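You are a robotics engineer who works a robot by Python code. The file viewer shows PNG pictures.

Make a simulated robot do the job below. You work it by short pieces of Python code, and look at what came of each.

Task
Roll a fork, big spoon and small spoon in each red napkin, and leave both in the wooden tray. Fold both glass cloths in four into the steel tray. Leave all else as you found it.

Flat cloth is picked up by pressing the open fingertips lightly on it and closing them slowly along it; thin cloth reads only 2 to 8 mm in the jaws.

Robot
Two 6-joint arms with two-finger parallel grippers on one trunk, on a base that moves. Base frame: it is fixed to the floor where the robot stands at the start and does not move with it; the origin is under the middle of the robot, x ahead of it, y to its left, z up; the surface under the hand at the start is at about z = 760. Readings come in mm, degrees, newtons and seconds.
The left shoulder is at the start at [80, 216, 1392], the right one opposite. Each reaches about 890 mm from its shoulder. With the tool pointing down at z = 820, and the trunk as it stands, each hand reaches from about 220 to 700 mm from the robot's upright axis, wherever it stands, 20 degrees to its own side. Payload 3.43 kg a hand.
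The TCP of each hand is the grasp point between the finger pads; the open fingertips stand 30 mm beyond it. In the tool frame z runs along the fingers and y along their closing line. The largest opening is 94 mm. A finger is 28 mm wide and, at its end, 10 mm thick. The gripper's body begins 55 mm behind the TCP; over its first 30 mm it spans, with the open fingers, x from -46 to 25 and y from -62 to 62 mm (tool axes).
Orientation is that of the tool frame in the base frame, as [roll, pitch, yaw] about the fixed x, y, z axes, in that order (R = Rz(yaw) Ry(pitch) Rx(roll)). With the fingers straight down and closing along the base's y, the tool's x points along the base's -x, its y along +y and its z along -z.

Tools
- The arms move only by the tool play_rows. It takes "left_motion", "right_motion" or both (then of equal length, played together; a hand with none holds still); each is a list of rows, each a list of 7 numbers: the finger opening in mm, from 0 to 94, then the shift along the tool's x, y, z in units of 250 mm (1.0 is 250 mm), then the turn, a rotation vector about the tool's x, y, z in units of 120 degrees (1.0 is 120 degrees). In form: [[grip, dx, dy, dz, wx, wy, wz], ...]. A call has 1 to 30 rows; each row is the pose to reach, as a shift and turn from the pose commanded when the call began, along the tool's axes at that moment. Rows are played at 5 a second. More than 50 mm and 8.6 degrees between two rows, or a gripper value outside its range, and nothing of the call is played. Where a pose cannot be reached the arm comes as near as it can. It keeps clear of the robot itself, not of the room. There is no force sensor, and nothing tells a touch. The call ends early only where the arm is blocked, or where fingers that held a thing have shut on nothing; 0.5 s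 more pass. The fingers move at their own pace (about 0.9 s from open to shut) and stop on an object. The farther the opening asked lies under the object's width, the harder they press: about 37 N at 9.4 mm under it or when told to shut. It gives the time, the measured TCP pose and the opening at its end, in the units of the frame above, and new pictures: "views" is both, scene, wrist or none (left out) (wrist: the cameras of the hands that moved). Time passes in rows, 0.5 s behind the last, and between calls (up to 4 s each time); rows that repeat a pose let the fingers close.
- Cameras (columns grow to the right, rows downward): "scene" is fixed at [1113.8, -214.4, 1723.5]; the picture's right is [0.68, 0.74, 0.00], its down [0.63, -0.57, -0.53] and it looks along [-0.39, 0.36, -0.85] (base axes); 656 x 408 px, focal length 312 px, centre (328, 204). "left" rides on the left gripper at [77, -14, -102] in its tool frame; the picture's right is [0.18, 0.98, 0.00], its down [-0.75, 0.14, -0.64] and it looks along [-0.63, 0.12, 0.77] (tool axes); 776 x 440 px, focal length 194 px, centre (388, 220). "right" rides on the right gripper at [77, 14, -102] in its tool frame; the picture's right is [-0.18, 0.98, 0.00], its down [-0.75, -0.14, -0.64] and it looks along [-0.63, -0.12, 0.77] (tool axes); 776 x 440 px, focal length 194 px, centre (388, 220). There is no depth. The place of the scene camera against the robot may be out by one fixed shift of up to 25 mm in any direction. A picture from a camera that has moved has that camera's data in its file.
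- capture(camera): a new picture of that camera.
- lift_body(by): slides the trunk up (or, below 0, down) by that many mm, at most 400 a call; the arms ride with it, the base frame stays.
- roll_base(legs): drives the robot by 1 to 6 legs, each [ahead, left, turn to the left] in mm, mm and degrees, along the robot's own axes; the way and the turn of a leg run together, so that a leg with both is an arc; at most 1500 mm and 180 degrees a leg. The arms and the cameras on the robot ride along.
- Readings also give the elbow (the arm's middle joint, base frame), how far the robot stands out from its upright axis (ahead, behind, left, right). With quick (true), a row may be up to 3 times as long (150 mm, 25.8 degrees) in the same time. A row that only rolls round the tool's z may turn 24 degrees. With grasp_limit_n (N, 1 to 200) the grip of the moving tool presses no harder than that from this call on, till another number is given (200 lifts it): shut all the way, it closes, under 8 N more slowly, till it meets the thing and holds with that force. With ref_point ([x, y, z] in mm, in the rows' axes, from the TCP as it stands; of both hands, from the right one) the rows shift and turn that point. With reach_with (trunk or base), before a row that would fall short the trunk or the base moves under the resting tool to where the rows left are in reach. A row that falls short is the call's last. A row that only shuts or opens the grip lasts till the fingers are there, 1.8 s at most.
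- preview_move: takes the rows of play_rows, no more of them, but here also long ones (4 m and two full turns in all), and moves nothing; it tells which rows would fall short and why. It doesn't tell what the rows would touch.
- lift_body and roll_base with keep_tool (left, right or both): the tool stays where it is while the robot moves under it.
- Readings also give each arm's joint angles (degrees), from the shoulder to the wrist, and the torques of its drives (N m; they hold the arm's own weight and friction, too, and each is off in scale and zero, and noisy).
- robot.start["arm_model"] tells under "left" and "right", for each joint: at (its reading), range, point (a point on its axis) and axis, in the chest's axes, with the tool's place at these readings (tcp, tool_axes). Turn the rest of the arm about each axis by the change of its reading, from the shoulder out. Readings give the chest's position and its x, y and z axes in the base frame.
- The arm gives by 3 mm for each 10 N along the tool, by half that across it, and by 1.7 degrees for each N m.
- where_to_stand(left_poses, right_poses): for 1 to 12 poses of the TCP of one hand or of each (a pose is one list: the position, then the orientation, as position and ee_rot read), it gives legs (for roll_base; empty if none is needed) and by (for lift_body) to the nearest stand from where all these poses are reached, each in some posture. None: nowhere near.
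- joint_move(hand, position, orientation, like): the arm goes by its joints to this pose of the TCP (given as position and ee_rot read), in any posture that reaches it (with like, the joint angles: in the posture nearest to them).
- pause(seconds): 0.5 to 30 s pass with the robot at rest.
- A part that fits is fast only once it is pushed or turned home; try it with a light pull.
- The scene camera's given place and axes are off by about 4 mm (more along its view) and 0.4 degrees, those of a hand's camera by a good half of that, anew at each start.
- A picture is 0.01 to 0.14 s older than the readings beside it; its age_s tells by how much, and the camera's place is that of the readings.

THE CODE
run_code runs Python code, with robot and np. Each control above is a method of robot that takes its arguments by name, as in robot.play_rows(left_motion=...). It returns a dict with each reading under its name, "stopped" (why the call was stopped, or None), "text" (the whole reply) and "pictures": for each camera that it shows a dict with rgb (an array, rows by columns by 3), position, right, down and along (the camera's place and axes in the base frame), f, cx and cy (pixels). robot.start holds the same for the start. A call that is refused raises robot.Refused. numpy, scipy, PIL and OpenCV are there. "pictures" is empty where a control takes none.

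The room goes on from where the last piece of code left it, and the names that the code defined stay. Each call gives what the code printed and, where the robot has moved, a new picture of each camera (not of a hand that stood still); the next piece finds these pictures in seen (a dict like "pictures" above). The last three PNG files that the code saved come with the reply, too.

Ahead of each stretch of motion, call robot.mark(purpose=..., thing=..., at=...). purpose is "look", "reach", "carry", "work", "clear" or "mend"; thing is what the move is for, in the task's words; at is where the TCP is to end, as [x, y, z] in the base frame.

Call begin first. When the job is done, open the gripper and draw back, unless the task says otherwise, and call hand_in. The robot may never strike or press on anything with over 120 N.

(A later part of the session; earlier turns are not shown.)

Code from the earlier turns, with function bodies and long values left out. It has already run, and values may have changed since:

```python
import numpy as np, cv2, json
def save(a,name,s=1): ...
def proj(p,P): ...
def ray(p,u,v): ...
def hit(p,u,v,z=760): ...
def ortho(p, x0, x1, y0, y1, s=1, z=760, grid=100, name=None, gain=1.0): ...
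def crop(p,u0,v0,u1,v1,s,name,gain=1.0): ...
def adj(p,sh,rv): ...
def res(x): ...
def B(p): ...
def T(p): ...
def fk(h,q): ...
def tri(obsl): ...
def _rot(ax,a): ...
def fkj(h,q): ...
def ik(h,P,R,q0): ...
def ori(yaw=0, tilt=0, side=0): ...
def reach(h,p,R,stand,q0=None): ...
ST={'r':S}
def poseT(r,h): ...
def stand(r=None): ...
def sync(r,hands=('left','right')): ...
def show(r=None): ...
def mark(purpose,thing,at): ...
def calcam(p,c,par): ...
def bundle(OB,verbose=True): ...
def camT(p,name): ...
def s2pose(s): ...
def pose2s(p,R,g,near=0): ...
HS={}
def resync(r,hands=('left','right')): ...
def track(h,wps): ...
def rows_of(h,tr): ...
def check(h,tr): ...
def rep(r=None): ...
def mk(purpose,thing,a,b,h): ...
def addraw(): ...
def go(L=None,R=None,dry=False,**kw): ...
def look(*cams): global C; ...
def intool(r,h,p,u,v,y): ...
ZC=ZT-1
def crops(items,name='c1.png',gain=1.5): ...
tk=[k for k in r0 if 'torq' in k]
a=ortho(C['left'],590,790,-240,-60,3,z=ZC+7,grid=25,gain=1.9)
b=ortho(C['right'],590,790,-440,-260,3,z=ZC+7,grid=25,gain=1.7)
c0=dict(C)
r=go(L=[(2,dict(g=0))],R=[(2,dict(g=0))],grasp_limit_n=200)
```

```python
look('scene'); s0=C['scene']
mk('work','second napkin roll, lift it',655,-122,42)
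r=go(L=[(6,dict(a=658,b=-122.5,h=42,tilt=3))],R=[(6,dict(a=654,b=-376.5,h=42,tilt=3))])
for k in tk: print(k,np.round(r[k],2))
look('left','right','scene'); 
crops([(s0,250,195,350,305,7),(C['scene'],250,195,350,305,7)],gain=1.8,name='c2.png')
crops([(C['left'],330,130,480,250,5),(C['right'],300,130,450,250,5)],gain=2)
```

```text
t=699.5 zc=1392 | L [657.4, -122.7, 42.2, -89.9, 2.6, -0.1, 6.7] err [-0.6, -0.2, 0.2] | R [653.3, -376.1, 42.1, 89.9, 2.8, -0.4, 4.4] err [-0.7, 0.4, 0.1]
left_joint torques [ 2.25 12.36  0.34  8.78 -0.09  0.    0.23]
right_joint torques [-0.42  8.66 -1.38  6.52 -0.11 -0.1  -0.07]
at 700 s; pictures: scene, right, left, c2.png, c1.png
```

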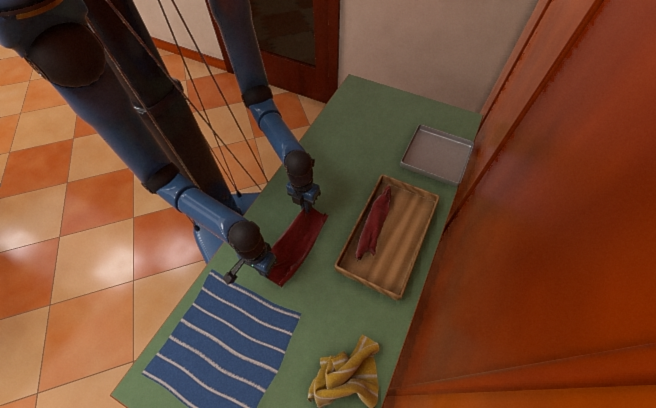

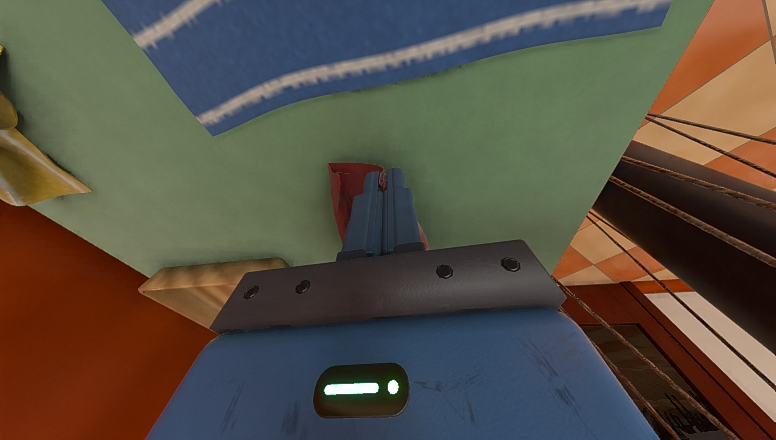

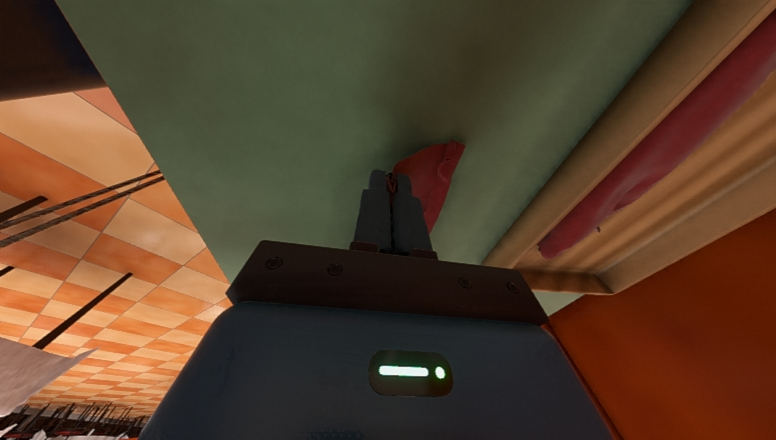

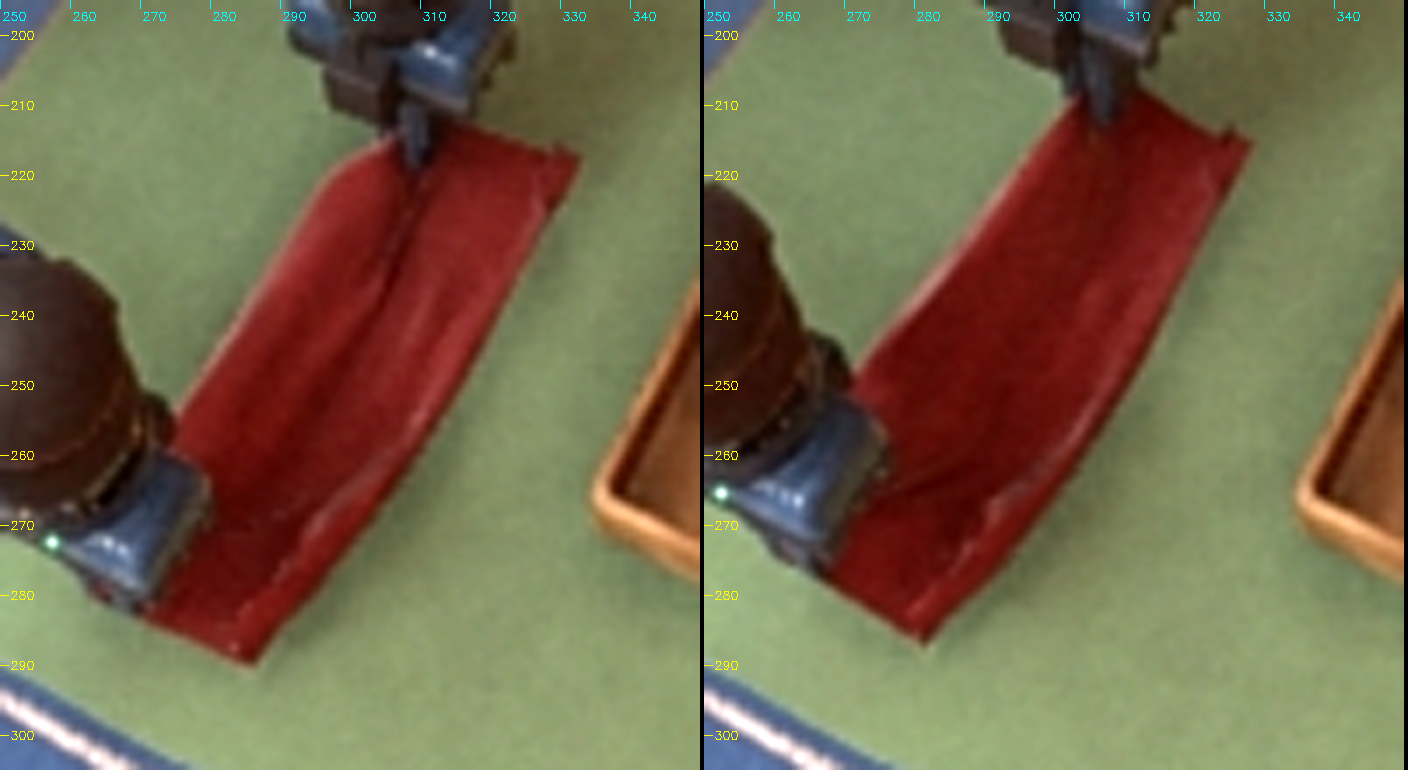

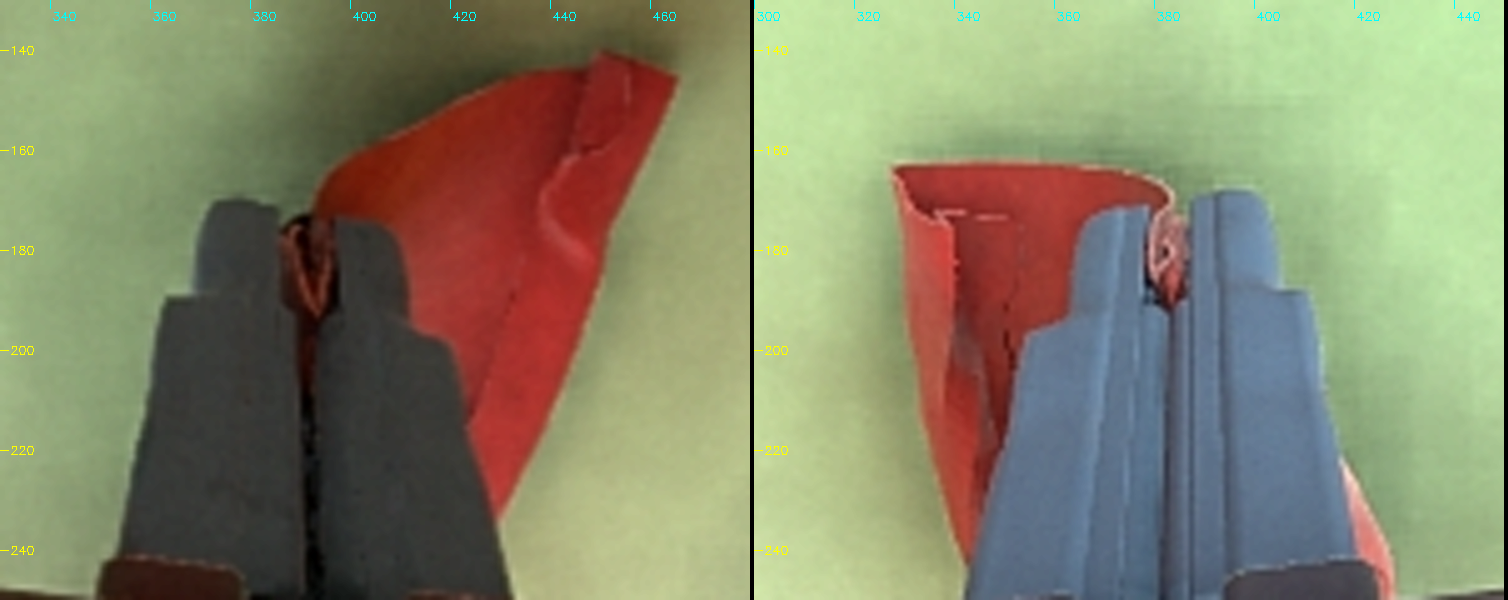

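```python
mk('work','second napkin roll, wind it',685,-122,62)
r=go(L=[(7,dict(a=688,h=62,tilt=42))],R=[(7,dict(a=685,h=62,tilt=42))])
look('left','right','scene'); 
crops([(C['scene'],250,185,360,305,7)],gain=1.8,name='c2.png')
crops([(C['left'],270,110,450,270,5),(C['right'],330,110,510,270,5)],gain=2)
```

```text
t=701.7 zc=1392 | L [687.3, -122.0, 62.1, -90.4, 42.0, -0.2, 6.3] err [-0.7, 0.5, 0.1] | R [685.5, -376.3, 62.5, 89.9, 41.9, -0.4, 4.1] err [0.5, 0.2, 0.5]
at 702 s; pictures: scene, right, left, c2.png, c1.png
```

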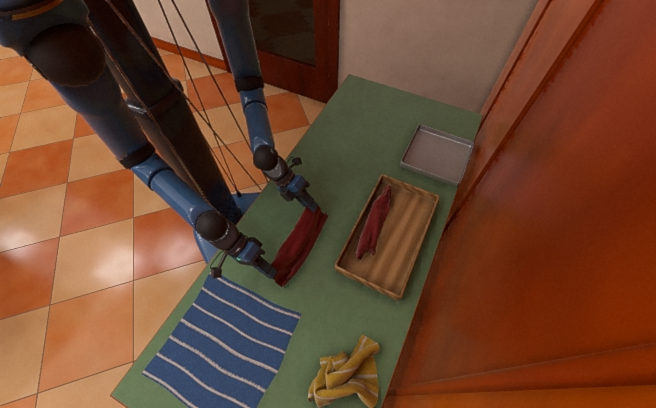

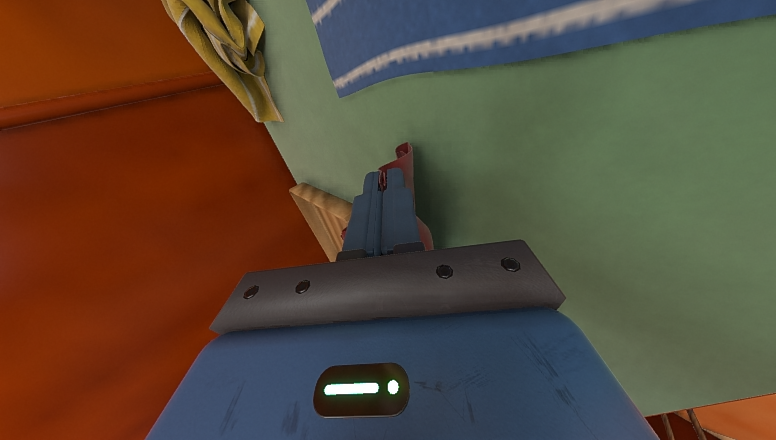

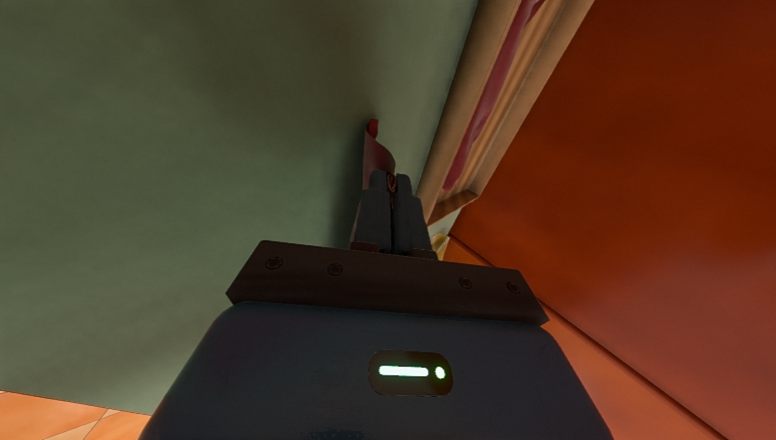

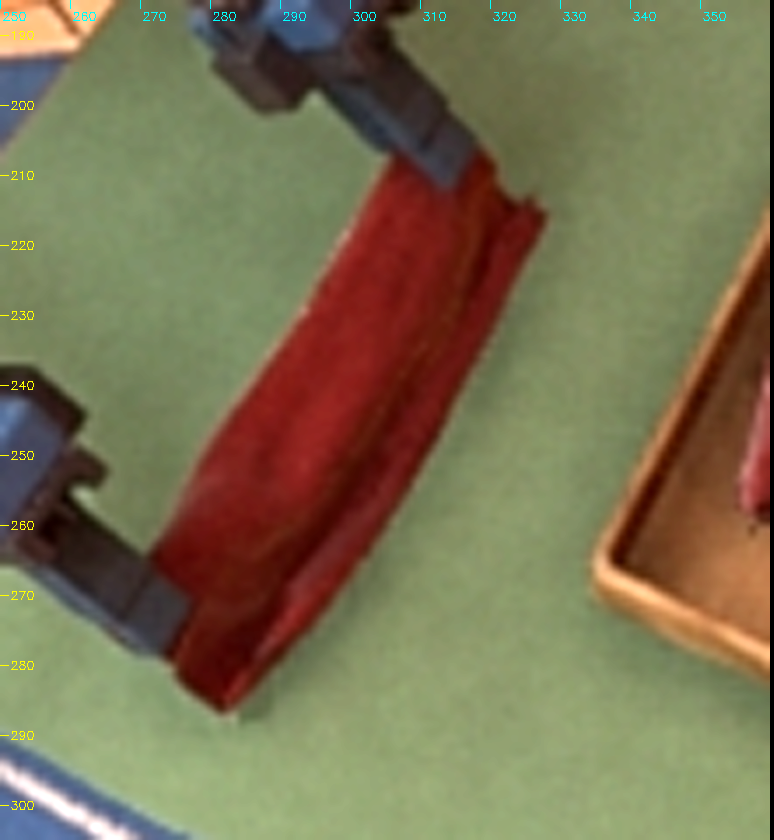

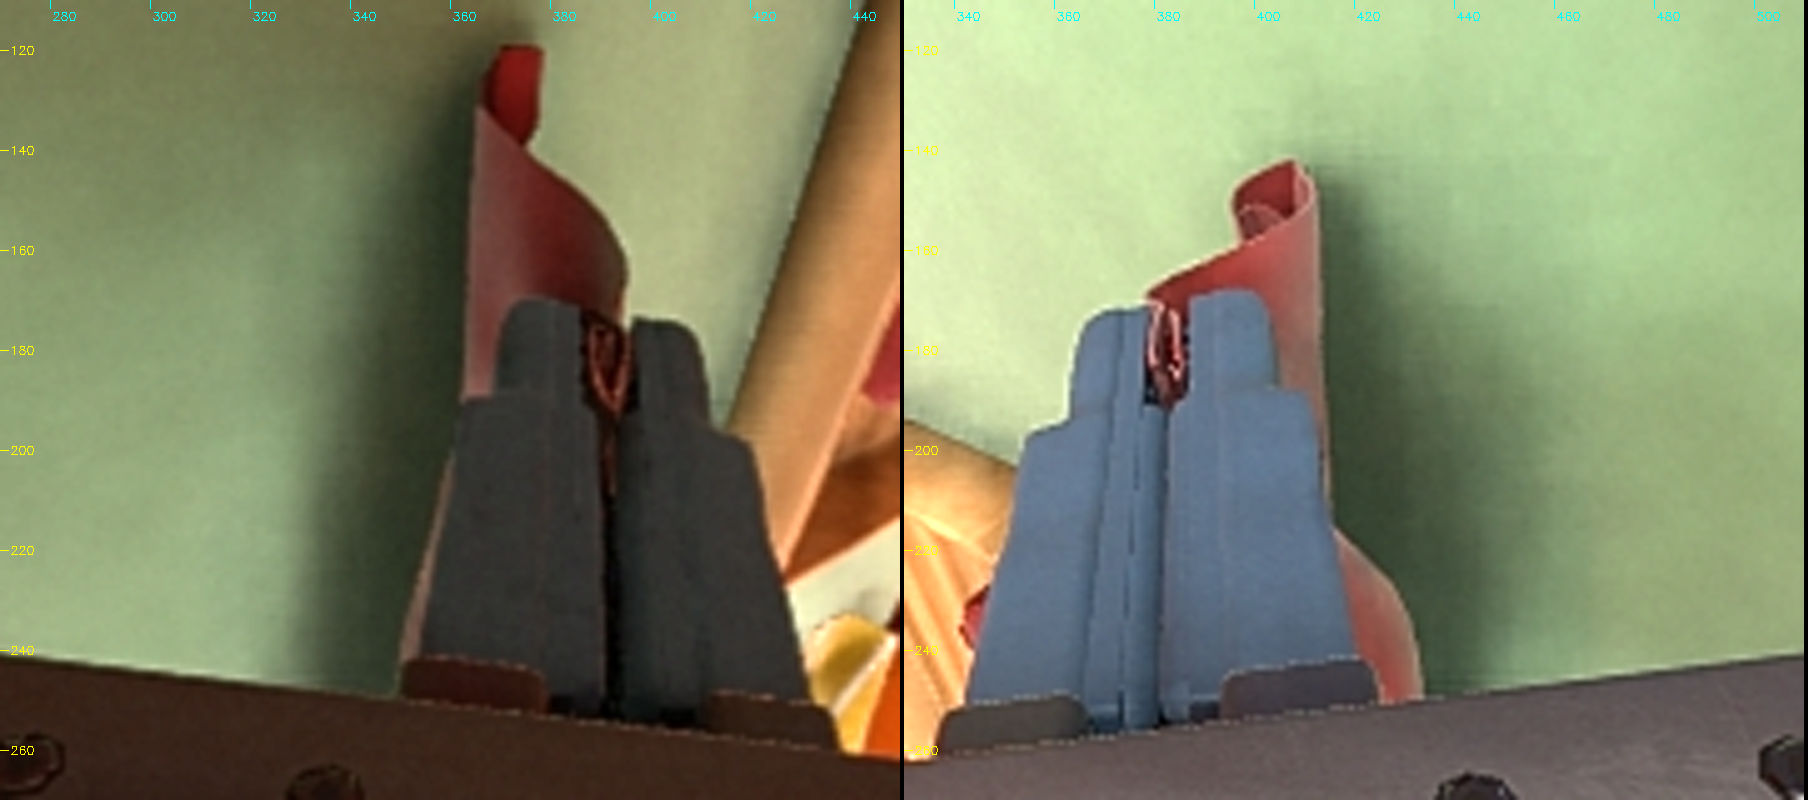

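```python
look('left','scene','right')
print(HS, stand())
save(C['scene']['rgb'],'s.png'); save(C['left']['rgb'],'l.png'); save(C['right']['rgb'],'r.png')
```

```text
{'left': array([ 688. , -122.5,   62. ,  -90. ,   42. ,    0. ,    0. ]), 'right': array([ 685. , -376.5,   62. ,   90. ,   42. ,    0. ,    0. ])} (np.float64(247.06562795898384), np.float64(-110.3113116649103), np.float64(0.1408613270234977), np.float64(1391.9))
at 706 s; pictures: s.png, l.png, r.png
```

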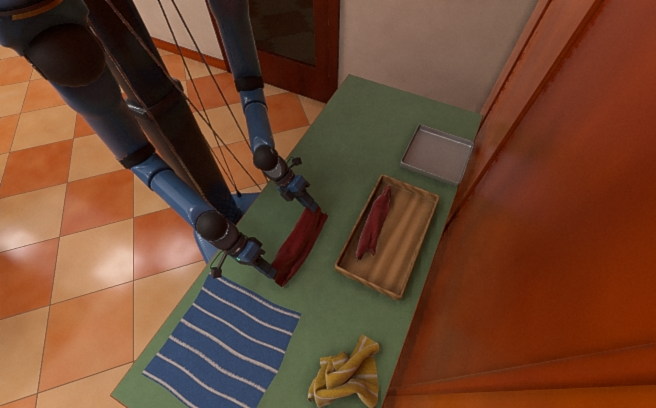

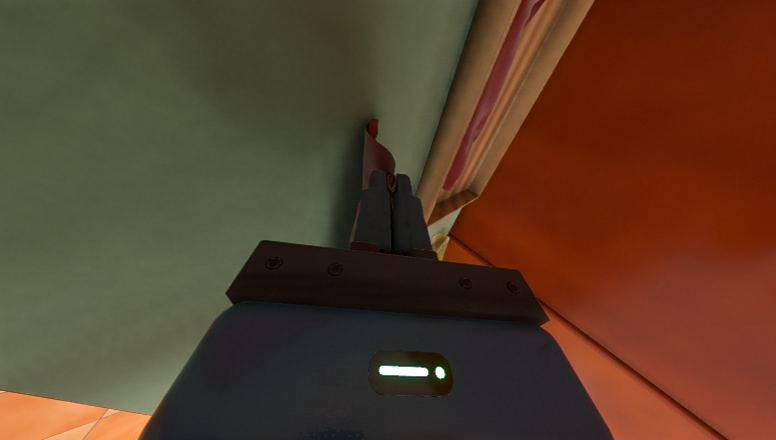

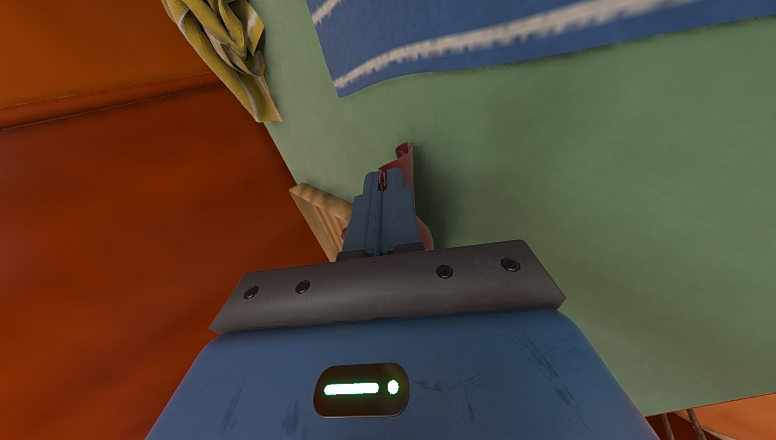

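```python
crops([(C['scene'],250,170,350,310,6)],name='c1.png',gain=1.8)
crops([(C['left'],320,90,450,270,4),(C['right'],330,110,460,290,4)],name='c2.png',gain=1.8)
ortho(C['scene'],440,1110,-850,680,0.9,z=ZC,name='o.png',gain=1.4)
```

```text
at 706 s; pictures: c1.png, c2.png, o.png
```

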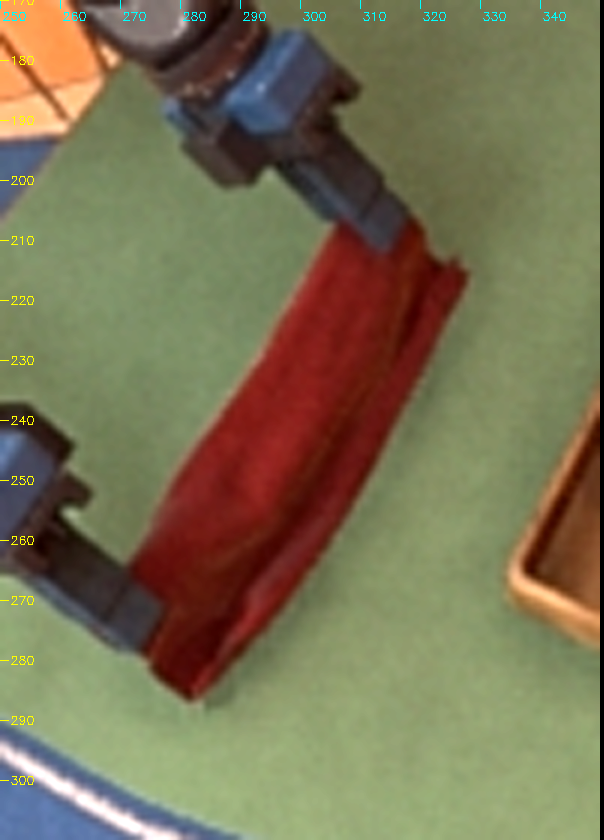

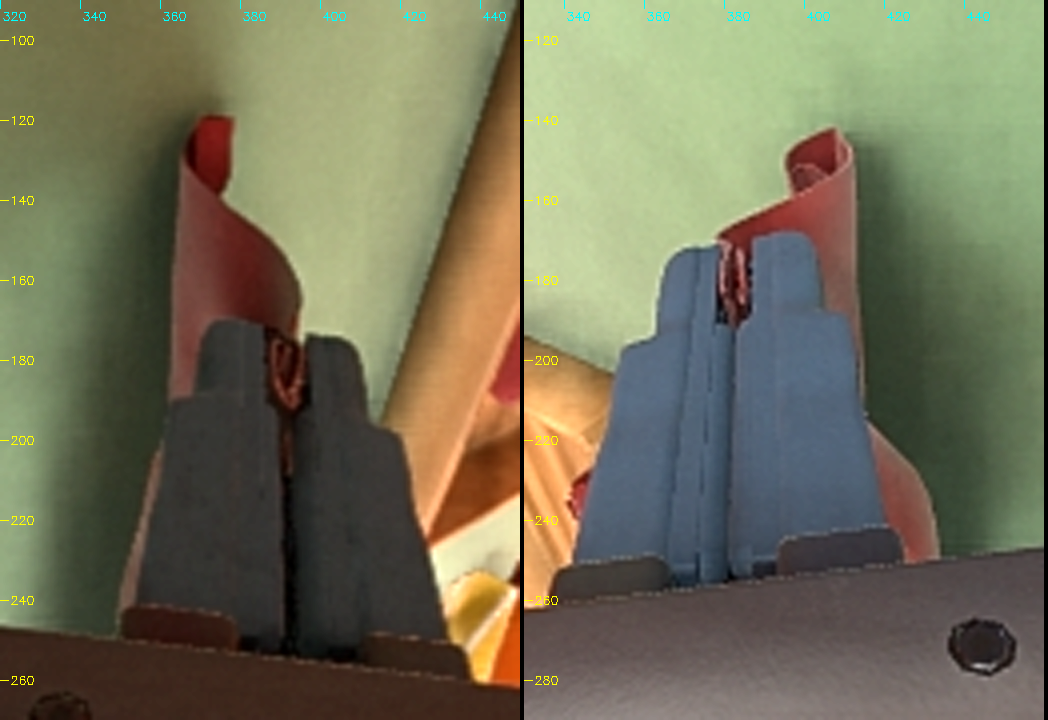

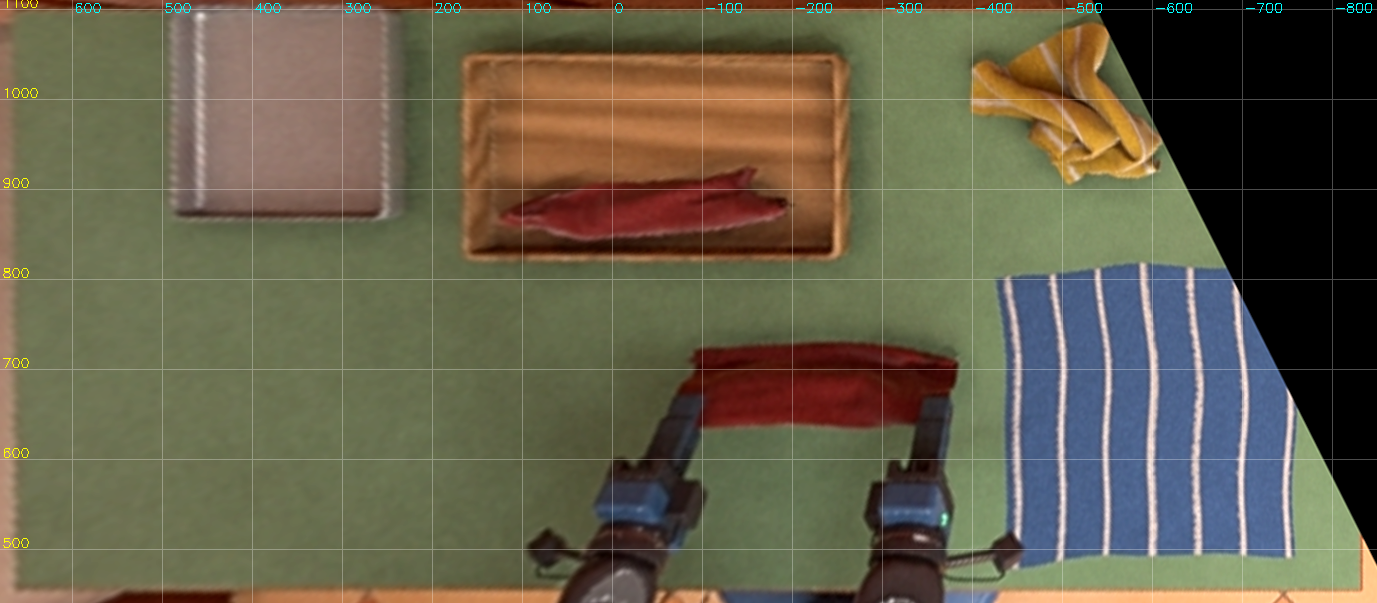

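```python
print(tri([(C['left'],372,120),(C['scene'],326,215)]))
print(tri([(C['right'],404,143),(C['scene'],282,286)]))
print(tri([(C['left'],366,130),(C['scene'],323,215)]))
for zc in (1392,1300,1220):
  for a0 in (247,275):
    out=[]
    for a,t in ((960,30),(990,30),(990,36),(1005,36)):
        o=[]
        for h,b,y in(('left',65,-90),('right',-189,90)):
            q,e,m,ps=reach(h,*s2pose([a,b,13,y,t,0,0]),(a0,-110,0,zc)); o.append((np.round(e,1),np.round(m)))
        out.append(o)
    print(zc,a0,out)
```

```text
(array([714.14, -94.47, 763.69]), [array([ 0.1, -0.1]), array([-0.,  0.])])
(array([ 709.97, -386.07,  771.07]), [array([0.4, 3.4]), array([-0.3,  1. ])])
(array([ 705.55, -101.39,  767.45]), [array([ 0.3, -0.3]), array([-0.1,  0.1])])
1392 247 [[(np.float64(0.1), np.float64(39.0)), (np.float64(0.0), np.float64(29.0))], [(np.float64(2.0), np.float64(11.0)), (np.float64(14.4), np.float64(22.0))], [(np.float64(0.0), np.float64(26.0)), (np.float64(7.5), np.float64(0.0))], [(np.float64(8.2), np.float64(7.0)), (np.float64(19.1), np.float64(-2.0))]]
1392 275 [[(np.float64(0.0), np.float64(51.0)), (np.float64(0.1), np.float64(45.0))], [(np.float64(0.2), np.float64(38.0)), (np.float64(0.1), np.float64(27.0))], [(np.float64(0.0), np.float64(43.0)), (np.float64(0.1), np.float64(34.0))], [(np.float64(0.1), np.float64(35.0)), (np.float64(0.1), np.float64(22.0))]]
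1300 247 [[(np.float64(0.0), np.float64(51.0)), (np.float64(0.0), np.float64(52.0))], [(np.float64(0.0), np.float64(54.0)), (np.float64(0.1), np.float64(48.0))], [(np.float64(0.1), np.float64(59.0)), (np.float64(0.0), np.float64(53.0))], [(np.float64(0.0), np.float64(53.0)), (np.float64(0.0), np.float64(47.0))]]
1300 275 [[(np.float64(0.0), np.float64(48.0)), (np.float64(0.0), np.float64(49.0))], [(np.float64(0.0), np.float64(51.0)), (np.float64(0.0), np.float64(53.0))], [(np.float64(0.0), np.float64(57.0)), (np.float64(0.1), np.float64(58.0))], [(np.float64(0.1), np.float64(59.0)), (np.float64(0.1), np.float64(58.0))]]
1220 247 [[(np.float64(0.1), np.float64(37.0)), (np.float64(0.0), np.float64(38.0))], [(np.float64(0.0), np.float64(41.0)), (np.float64(0.0), np.float64(42.0))], [(np.float64(0.0), np.float64(47.0)), (np.float64(0.0), np.float64(47.0))], [(np.float64(0.0), np.float64(48.0)), (np.float64(0.0), np.float64(50.0))]]
1220 275 [[(np.float64(0.0), np.float64(35.0)), (np.float64(0.0), np.float64(35.0))], [(np.float64(0.1), np.float64(38.0)), (np.float64(0.0), np.float64(39.0))], [(np.float64(0.0), np.float64(44.0)), (np.float64(0.0), np.float64(44.0))], [(np.float64(0.0), np.float64(45.0)), (np.float64(0.0), np.float64(46.0))]]
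at 706 s; pictures: none, as the robot has not moved
```

```python
mk('carry','red napkin roll with cutlery to the wooden tray',992,-62,13)
r=robot.lift_body(by=-85,keep_tool='both'); print(r['stopped'],stand(r)); 
old={h:HS[h].copy() for h in HS}
resync(r); print(HS, r['left_grip_width'], r['right_grip_width'])
def both(wps,db=254):
    L=[];R=[]
    for n,d in wps:
        l=dict(d); rr=dict(d)
        if 'b' in d: l['b']=d['b']+db/2; rr['b']=d['b']-db/2
        L.append((n,l)); R.append((n,rr))
    return dict(L=L,R=R)
W=both([(3,dict(a=700,b=-235,h=100,tilt=40,side=0)),(6,dict(a=770,b=-85,h=105,tilt=34)),(3,dict(a=835,b=-62,h=90,tilt=28)),(3,dict(a=905,b=-62,h=68,tilt=24))])
tr=go(**W,dry=True)
r=go(**W)
look()
crops([(seen and C['scene'],320,150,450,310,5)],name='c1.png',gain=1.6)
```

```text
None (np.float64(247.15919085714262), np.float64(-110.34661016471017), np.float64(0.1408613270234977), np.float64(1307.8))
{'left': array([ 687.75, -122.68,   62.87,  -90.36,   41.9 ,   -0.24,    0.  ]), 'right': array([ 684.67, -376.38,   62.74,   89.91,   41.8 ,   -0.36,    0.  ])} 6.3 4.1
left rows 15 step [34.9  2.2] margin ((np.float64(23.4), 6, array([-22.,  -7.,   0., 124., -13., -83., -71.])), 182)
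right rows 15 step [34.8  2.2] margin ((np.float64(15.3), 2, array([  9., -19.,   0., 132.,   6., -73., -99.])), 182)
t=711.9 zc=1308 | L [904.9, 66.0, 67.0, -90.2, 23.9, 0.2, 6.3] err [-0.1, 1.0, -1.0] | R [905.6, -188.8, 68.8, 90.0, 24.4, 0.2, 4.1] err [0.6, 0.2, 0.8]
at 712 s; pictures: scene, right, left, c1.png
```

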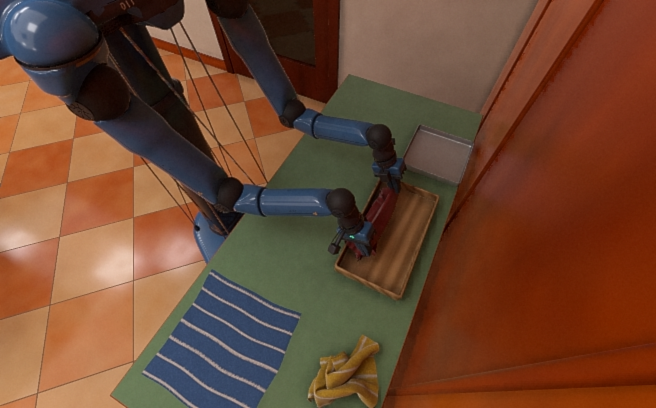

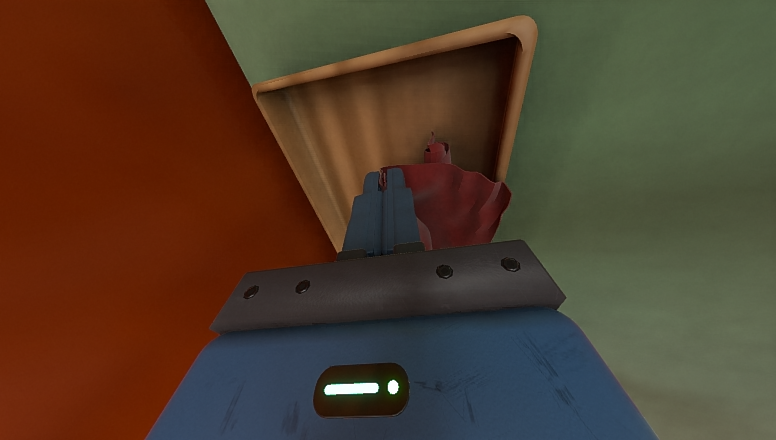

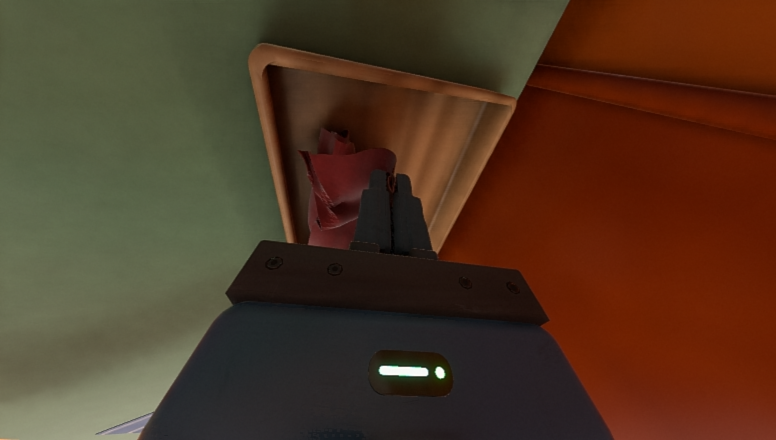

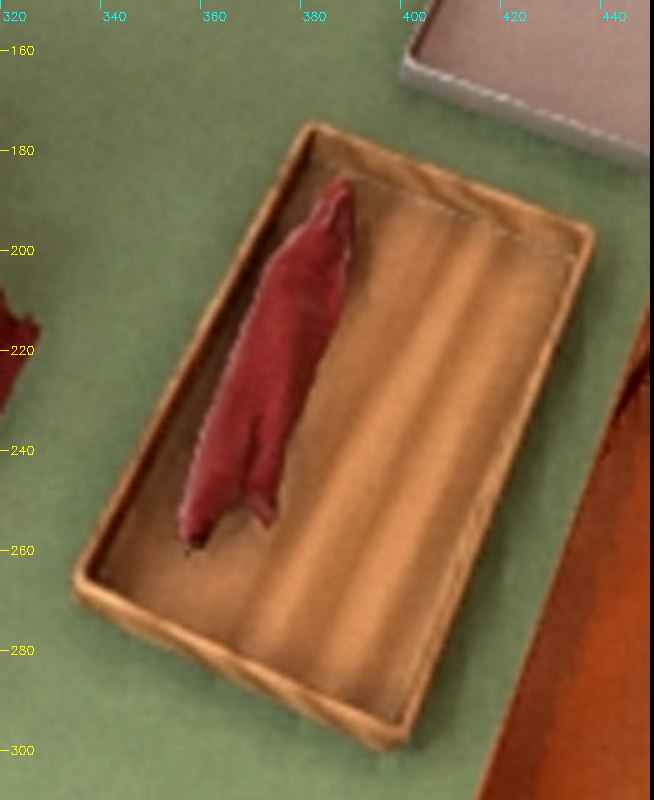

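```python
look()
crops([(C['scene'],320,150,450,310,5)],name='c1.png',gain=1.6)
crops([(C['left'],280,110,420,260,4),(C['right'],370,110,530,260,4)],name='c2.png',gain=2.2)
for cam,u,v in(('right',510,188),('right',498,182),('left',301,151),('left',335,225)):
    print(cam,[np.round(hit(C[cam],u,v,ZC+h)) for h in(20,40,60)])
```

```text
right [array([ 820., -164.,  781.]), array([ 823., -177.,  801.]), array([ 825., -189.,  821.])]
right [array([ 830., -169.,  781.]), array([ 831., -181.,  801.]), array([ 832., -193.,  821.])]
left [array([847.,  71., 781.]), array([845.,  80., 801.]), array([844.,  88., 821.])]
left [array([874., -15., 781.]), array([870.,   4., 801.]), array([865.,  23., 821.])]
at 712 s; pictures: c1.png, c2.png
```

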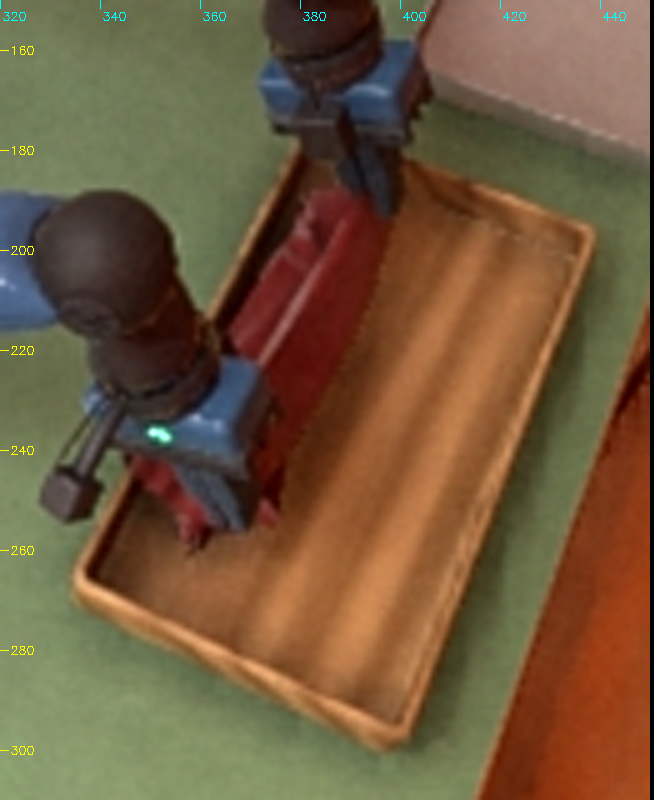

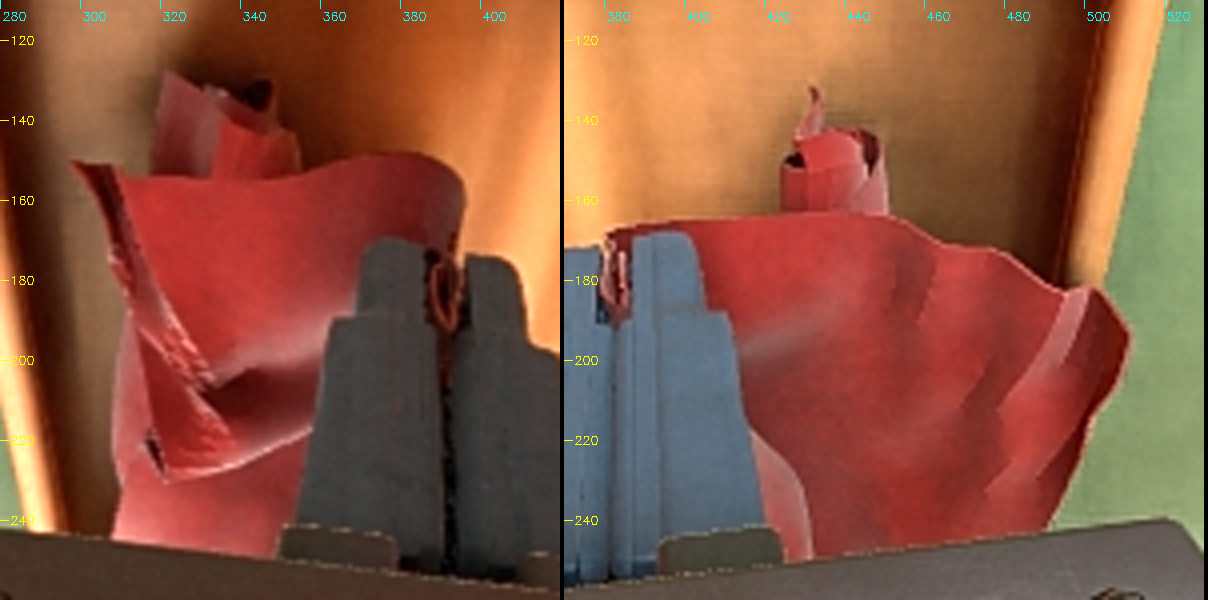

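```python
mk('carry','red napkin roll with cutlery to the wooden tray',1000,-62,13)
W=both([(3,dict(a=962,b=-62,h=56,tilt=24)),(3,dict(a=1003,b=-62,h=34,tilt=27)),(3,dict(a=1003,b=-62,h=14,tilt=34))],db=253)
r=go(**W)
look('scene','left','right')
crops([(C['scene'],320,150,450,310,5)],name='c1.png',gain=1.6)
crops([(C['left'],260,110,440,260,3),(C['right'],340,110,530,260,3)],name='c2.png',gain=2.2)
```

```text
t=714.3 zc=1308 | L [1002.2, 65.7, 13.8, -90.2, 34.0, 0.2, 6.3] err [-0.8, 1.2, -0.2] | R [1002.8, -187.7, 15.4, 90.0, 34.1, 0.2, 4.1] err [-0.2, 0.8, 1.4]
at 715 s; pictures: scene, right, left, c1.png, c2.png
```

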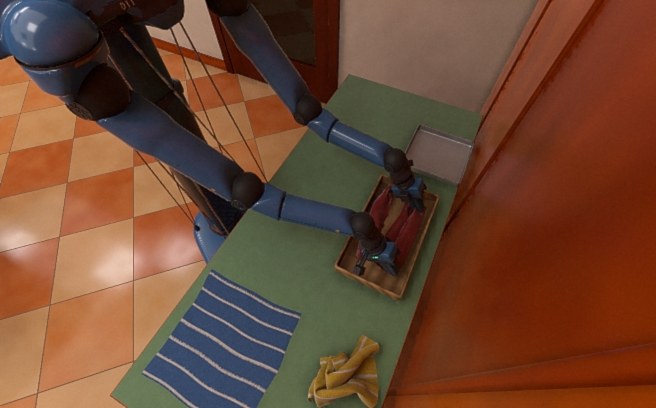

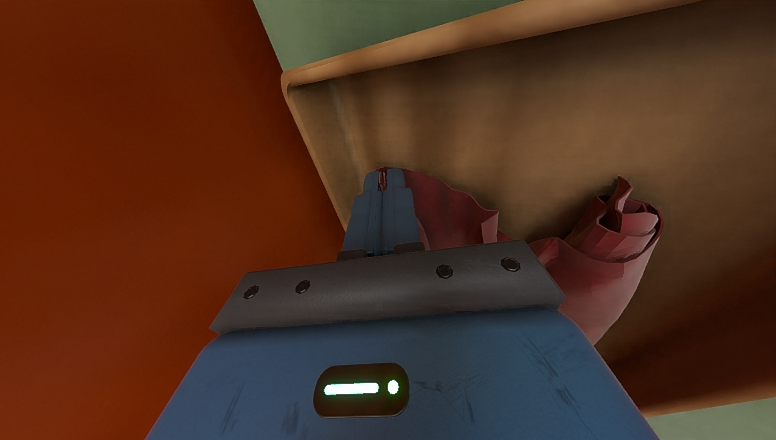

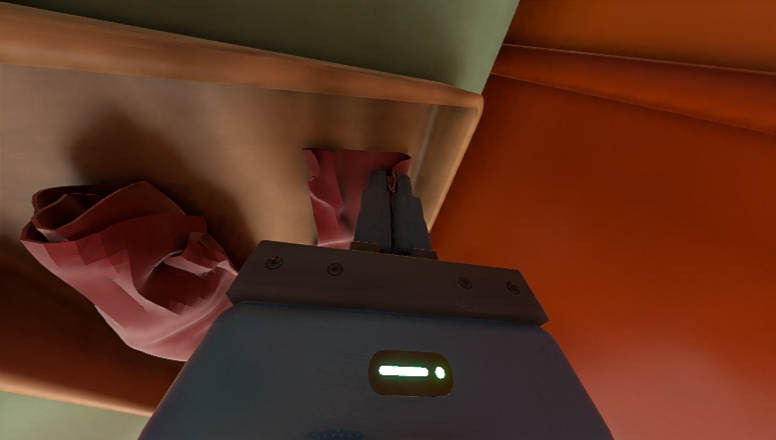

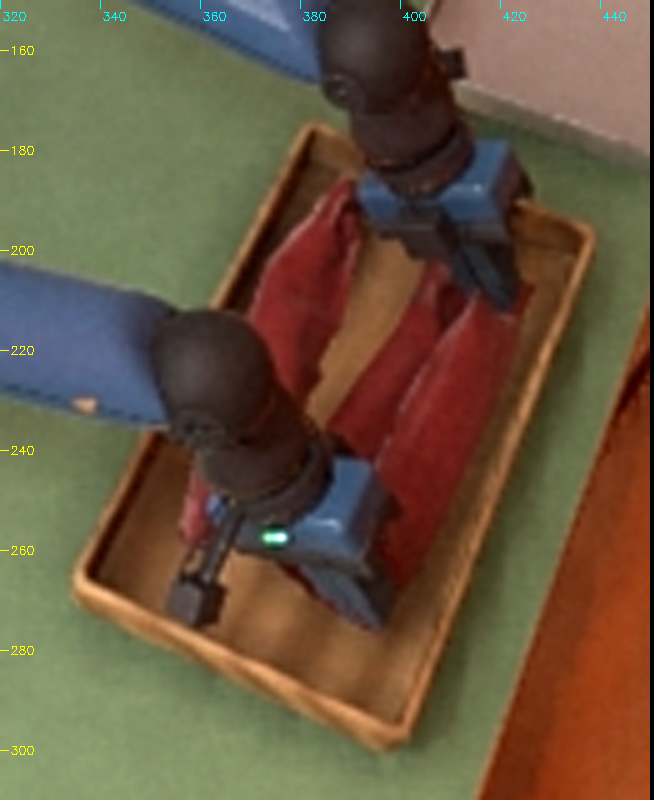

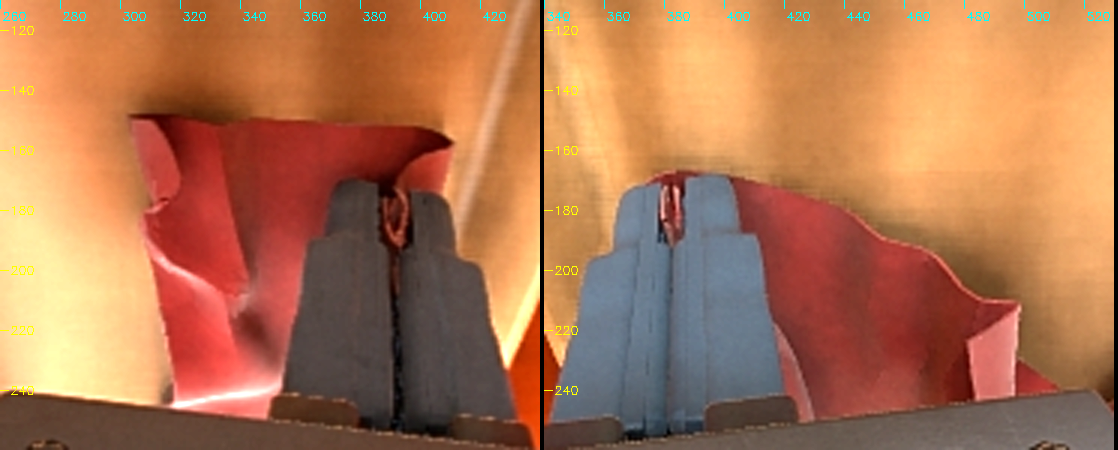

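```python
a=ortho(C['scene'],820,1060,-280,150,2.5,z=ZC+8,grid=20,gain=1.6,name='o.png')
for cam,u,v in(('left',304,149),('left',318,243),('left',410,157),('right',498,211),('right',450,186),('right',510,240)):
    print(cam,np.round(hit(C[cam],u,v,ZC+8)))
```

```text
left [943.  94. 769.]
left [947.  16. 769.]
left [1024.   83.  769.]
right [ 928. -181.  769.]
right [ 958. -193.  769.]
right [ 917. -159.  769.]
at 715 s; pictures: o.png
```

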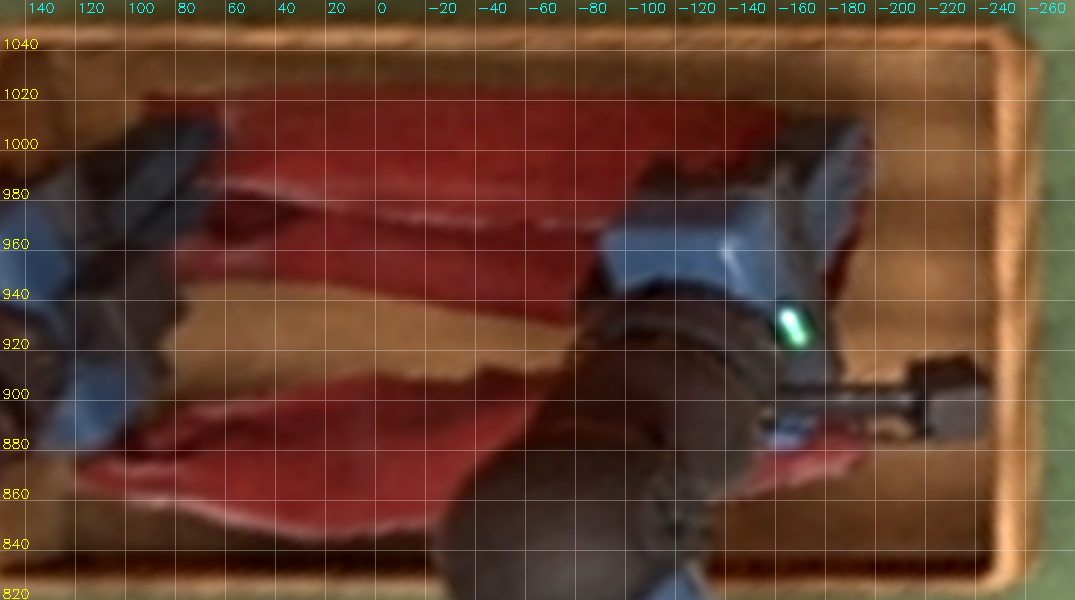

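```python
mk('carry','red napkin roll with cutlery, snug beside the other roll in the wooden tray',940,-62,14)
r=go(L=[(5,dict(a=932,b=65,h=15,tilt=33))],R=[(5,dict(a=946,b=-188,h=14,tilt=33))])
look('scene','left','right')
a=ortho(C['scene'],820,1060,-280,150,2.5,z=ZC+8,grid=20,gain=1.6,name='o.png')
crops([(C['left'],240,100,440,260,3),(C['right'],340,100,560,260,3)],name='c2.png',gain=2.2)
```

```text
t=716.1 zc=1308 | L [931.0, 66.1, 14.3, -90.2, 33.0, 0.2, 6.3] err [-1.0, 1.1, -0.7] | R [946.2, -187.5, 15.0, 90.0, 33.5, -0.1, 4.1] err [0.2, 0.5, 1.0]
at 716 s; pictures: scene, right, left, o.png, c2.png
```

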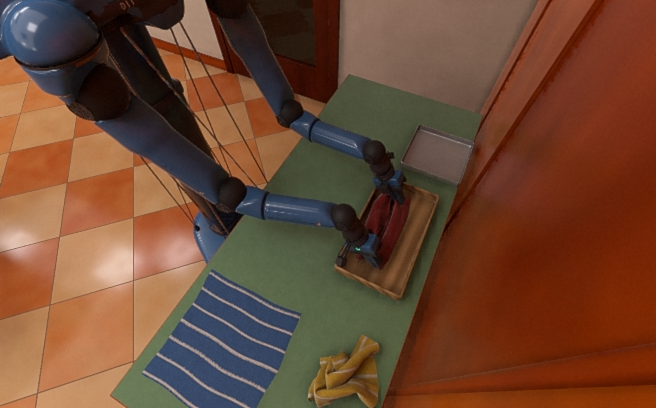

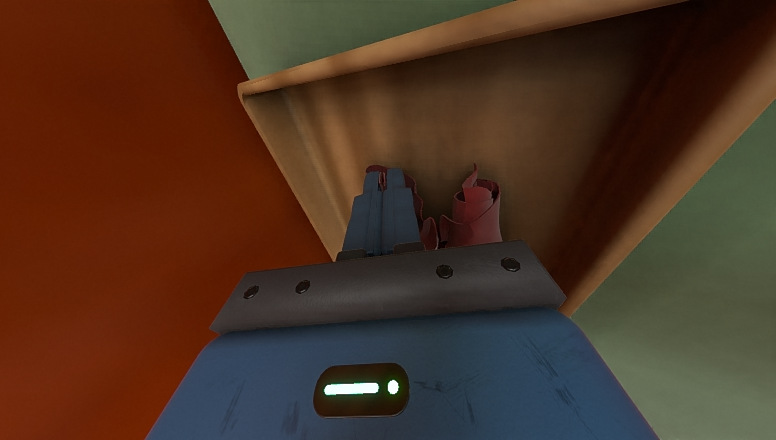

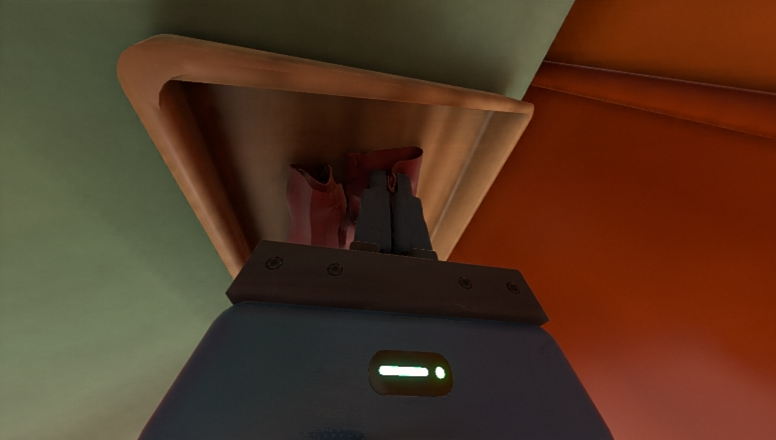

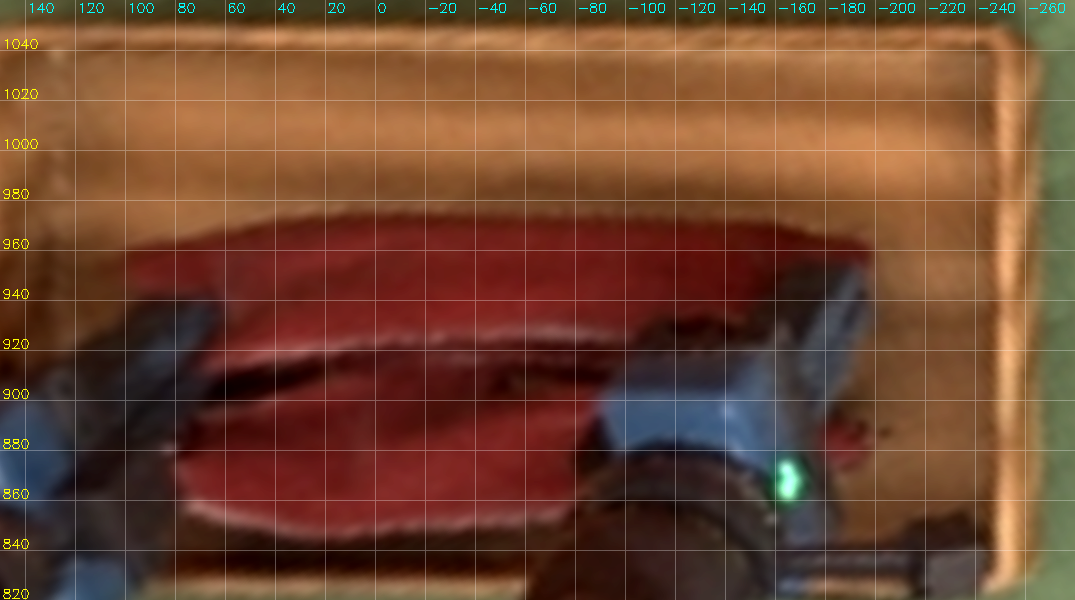

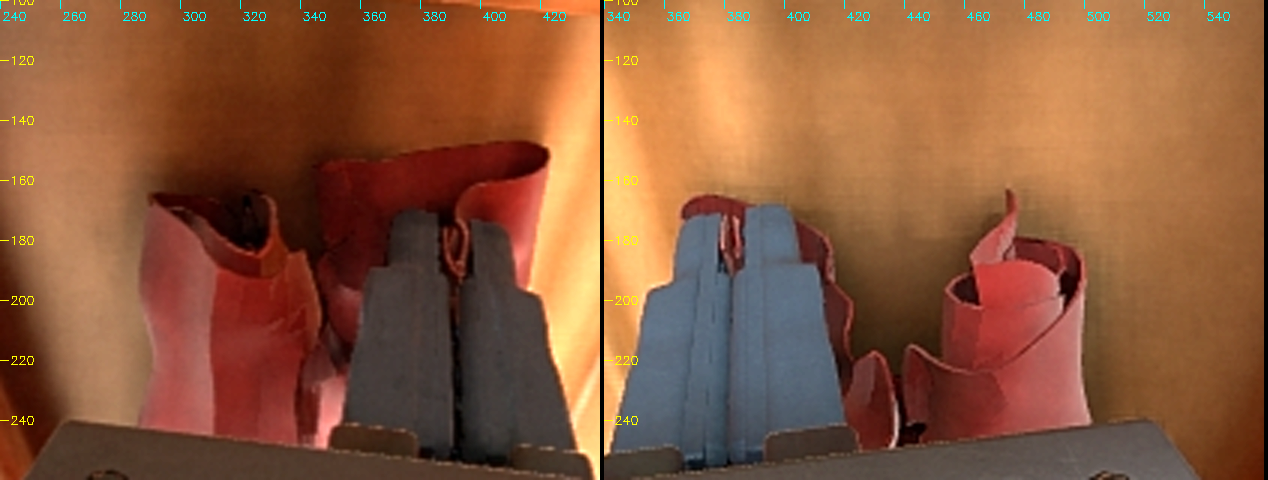

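```python
print([ (j['range']) for j in robot.start['arm_model']['left']['joints']] if 'joints' in robot.start['arm_model']['left'] else robot.start['arm_model']['left'])
print(ST['r']['text'][:2500])
ortho(C['scene'],440,1110,-850,-330,1.8,z=ZC,grid=50,name='o.png',gain=1.3)
```

```text
{'at': [71.65, 26.76, 0.0, 76.68, 0.04, -103.51, -71.6], 'range': [[-107.0, 107.0], [-66.0, 124.0], [0.0, 0.0], [2.0, 147.0], [-164.0, 164.0], [-115.0, 115.0], [-172.0, 172.0]], 'point': [[79.7, 215.4, 102.1], [79.7, 215.4, 0.3], [95.1, 261.9, -96.8], [141.5, 401.7, -306.6], [175.4, 503.7, -319.0], [241.5, 703.0, -268.8], [241.5, 702.9, -338.8]], 'axis': [[-0.0002, -0.0002, 1.0], [0.9491, -0.3148, 0.0001], [0.0, 0.0, 0.0], [0.9491, -0.3148, 0.0001], [-0.3062, -0.9231, -0.2327], [0.9491, -0.315, 0.0009], [-0.0005, 0.0011, 1.0]], 'slides': [False, False, False, False, False, False, False], 'tcp': [241.6, 702.8, -473.8], 'tool_axes': [[-1.0, -0.0006, -0.0005], [-0.0006, 1.0, -0.0011], [0.0005, -0.0011, -1.0]]}
time_s: 716.1
left_position: [832.5, 384.6, 801.5]
left_ee_rot: [147.0, -0.3, 110.5]
left_grip_width: 6.3
left_joint angles: [-5.0, 20.0, 0.0, 75.5, -3.1, -62.7, -84.8]
left_joint torques: [1.49, 17.56, 0.69, 9.24, 0.05, 0.45, 0.25]
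left_elbow: [421.0, 257.0, 980.0]
right_position: [936.0, 152.8, 802.0]
right_ee_rot: [-146.5, -0.1, -69.3]
right_grip_width: 4.1
right_joint angles: [-15.7, 25.5, 0.0, 66.9, -10.0, -60.3, -71.8]
right_joint torques: [-0.16, 18.31, -0.93, 6.4, -0.07, 0.56, -0.17]
right_elbow: [574.0, -77.0, 997.0]
left joints allow a turn about the tool's z of: [80.0, -250.0]
right joints allow a turn about the tool's z of: [240.0, -100.0]
trunk travel left (down, up): [-639.0, 201.0]
robot x, y, heading: [271.4, -17.0, 20.7]
stands out: [710.0, 390.0, 370.0, 350.0]
chest position: [270.2, -15.9, 1307.9]
chest axes: [[0.9348, 0.3553, -0.0002], [-0.3553, 0.9348, 0.0], [0.0002, 0.0001, 1.0]]
at 716 s; pictures: o.png
```

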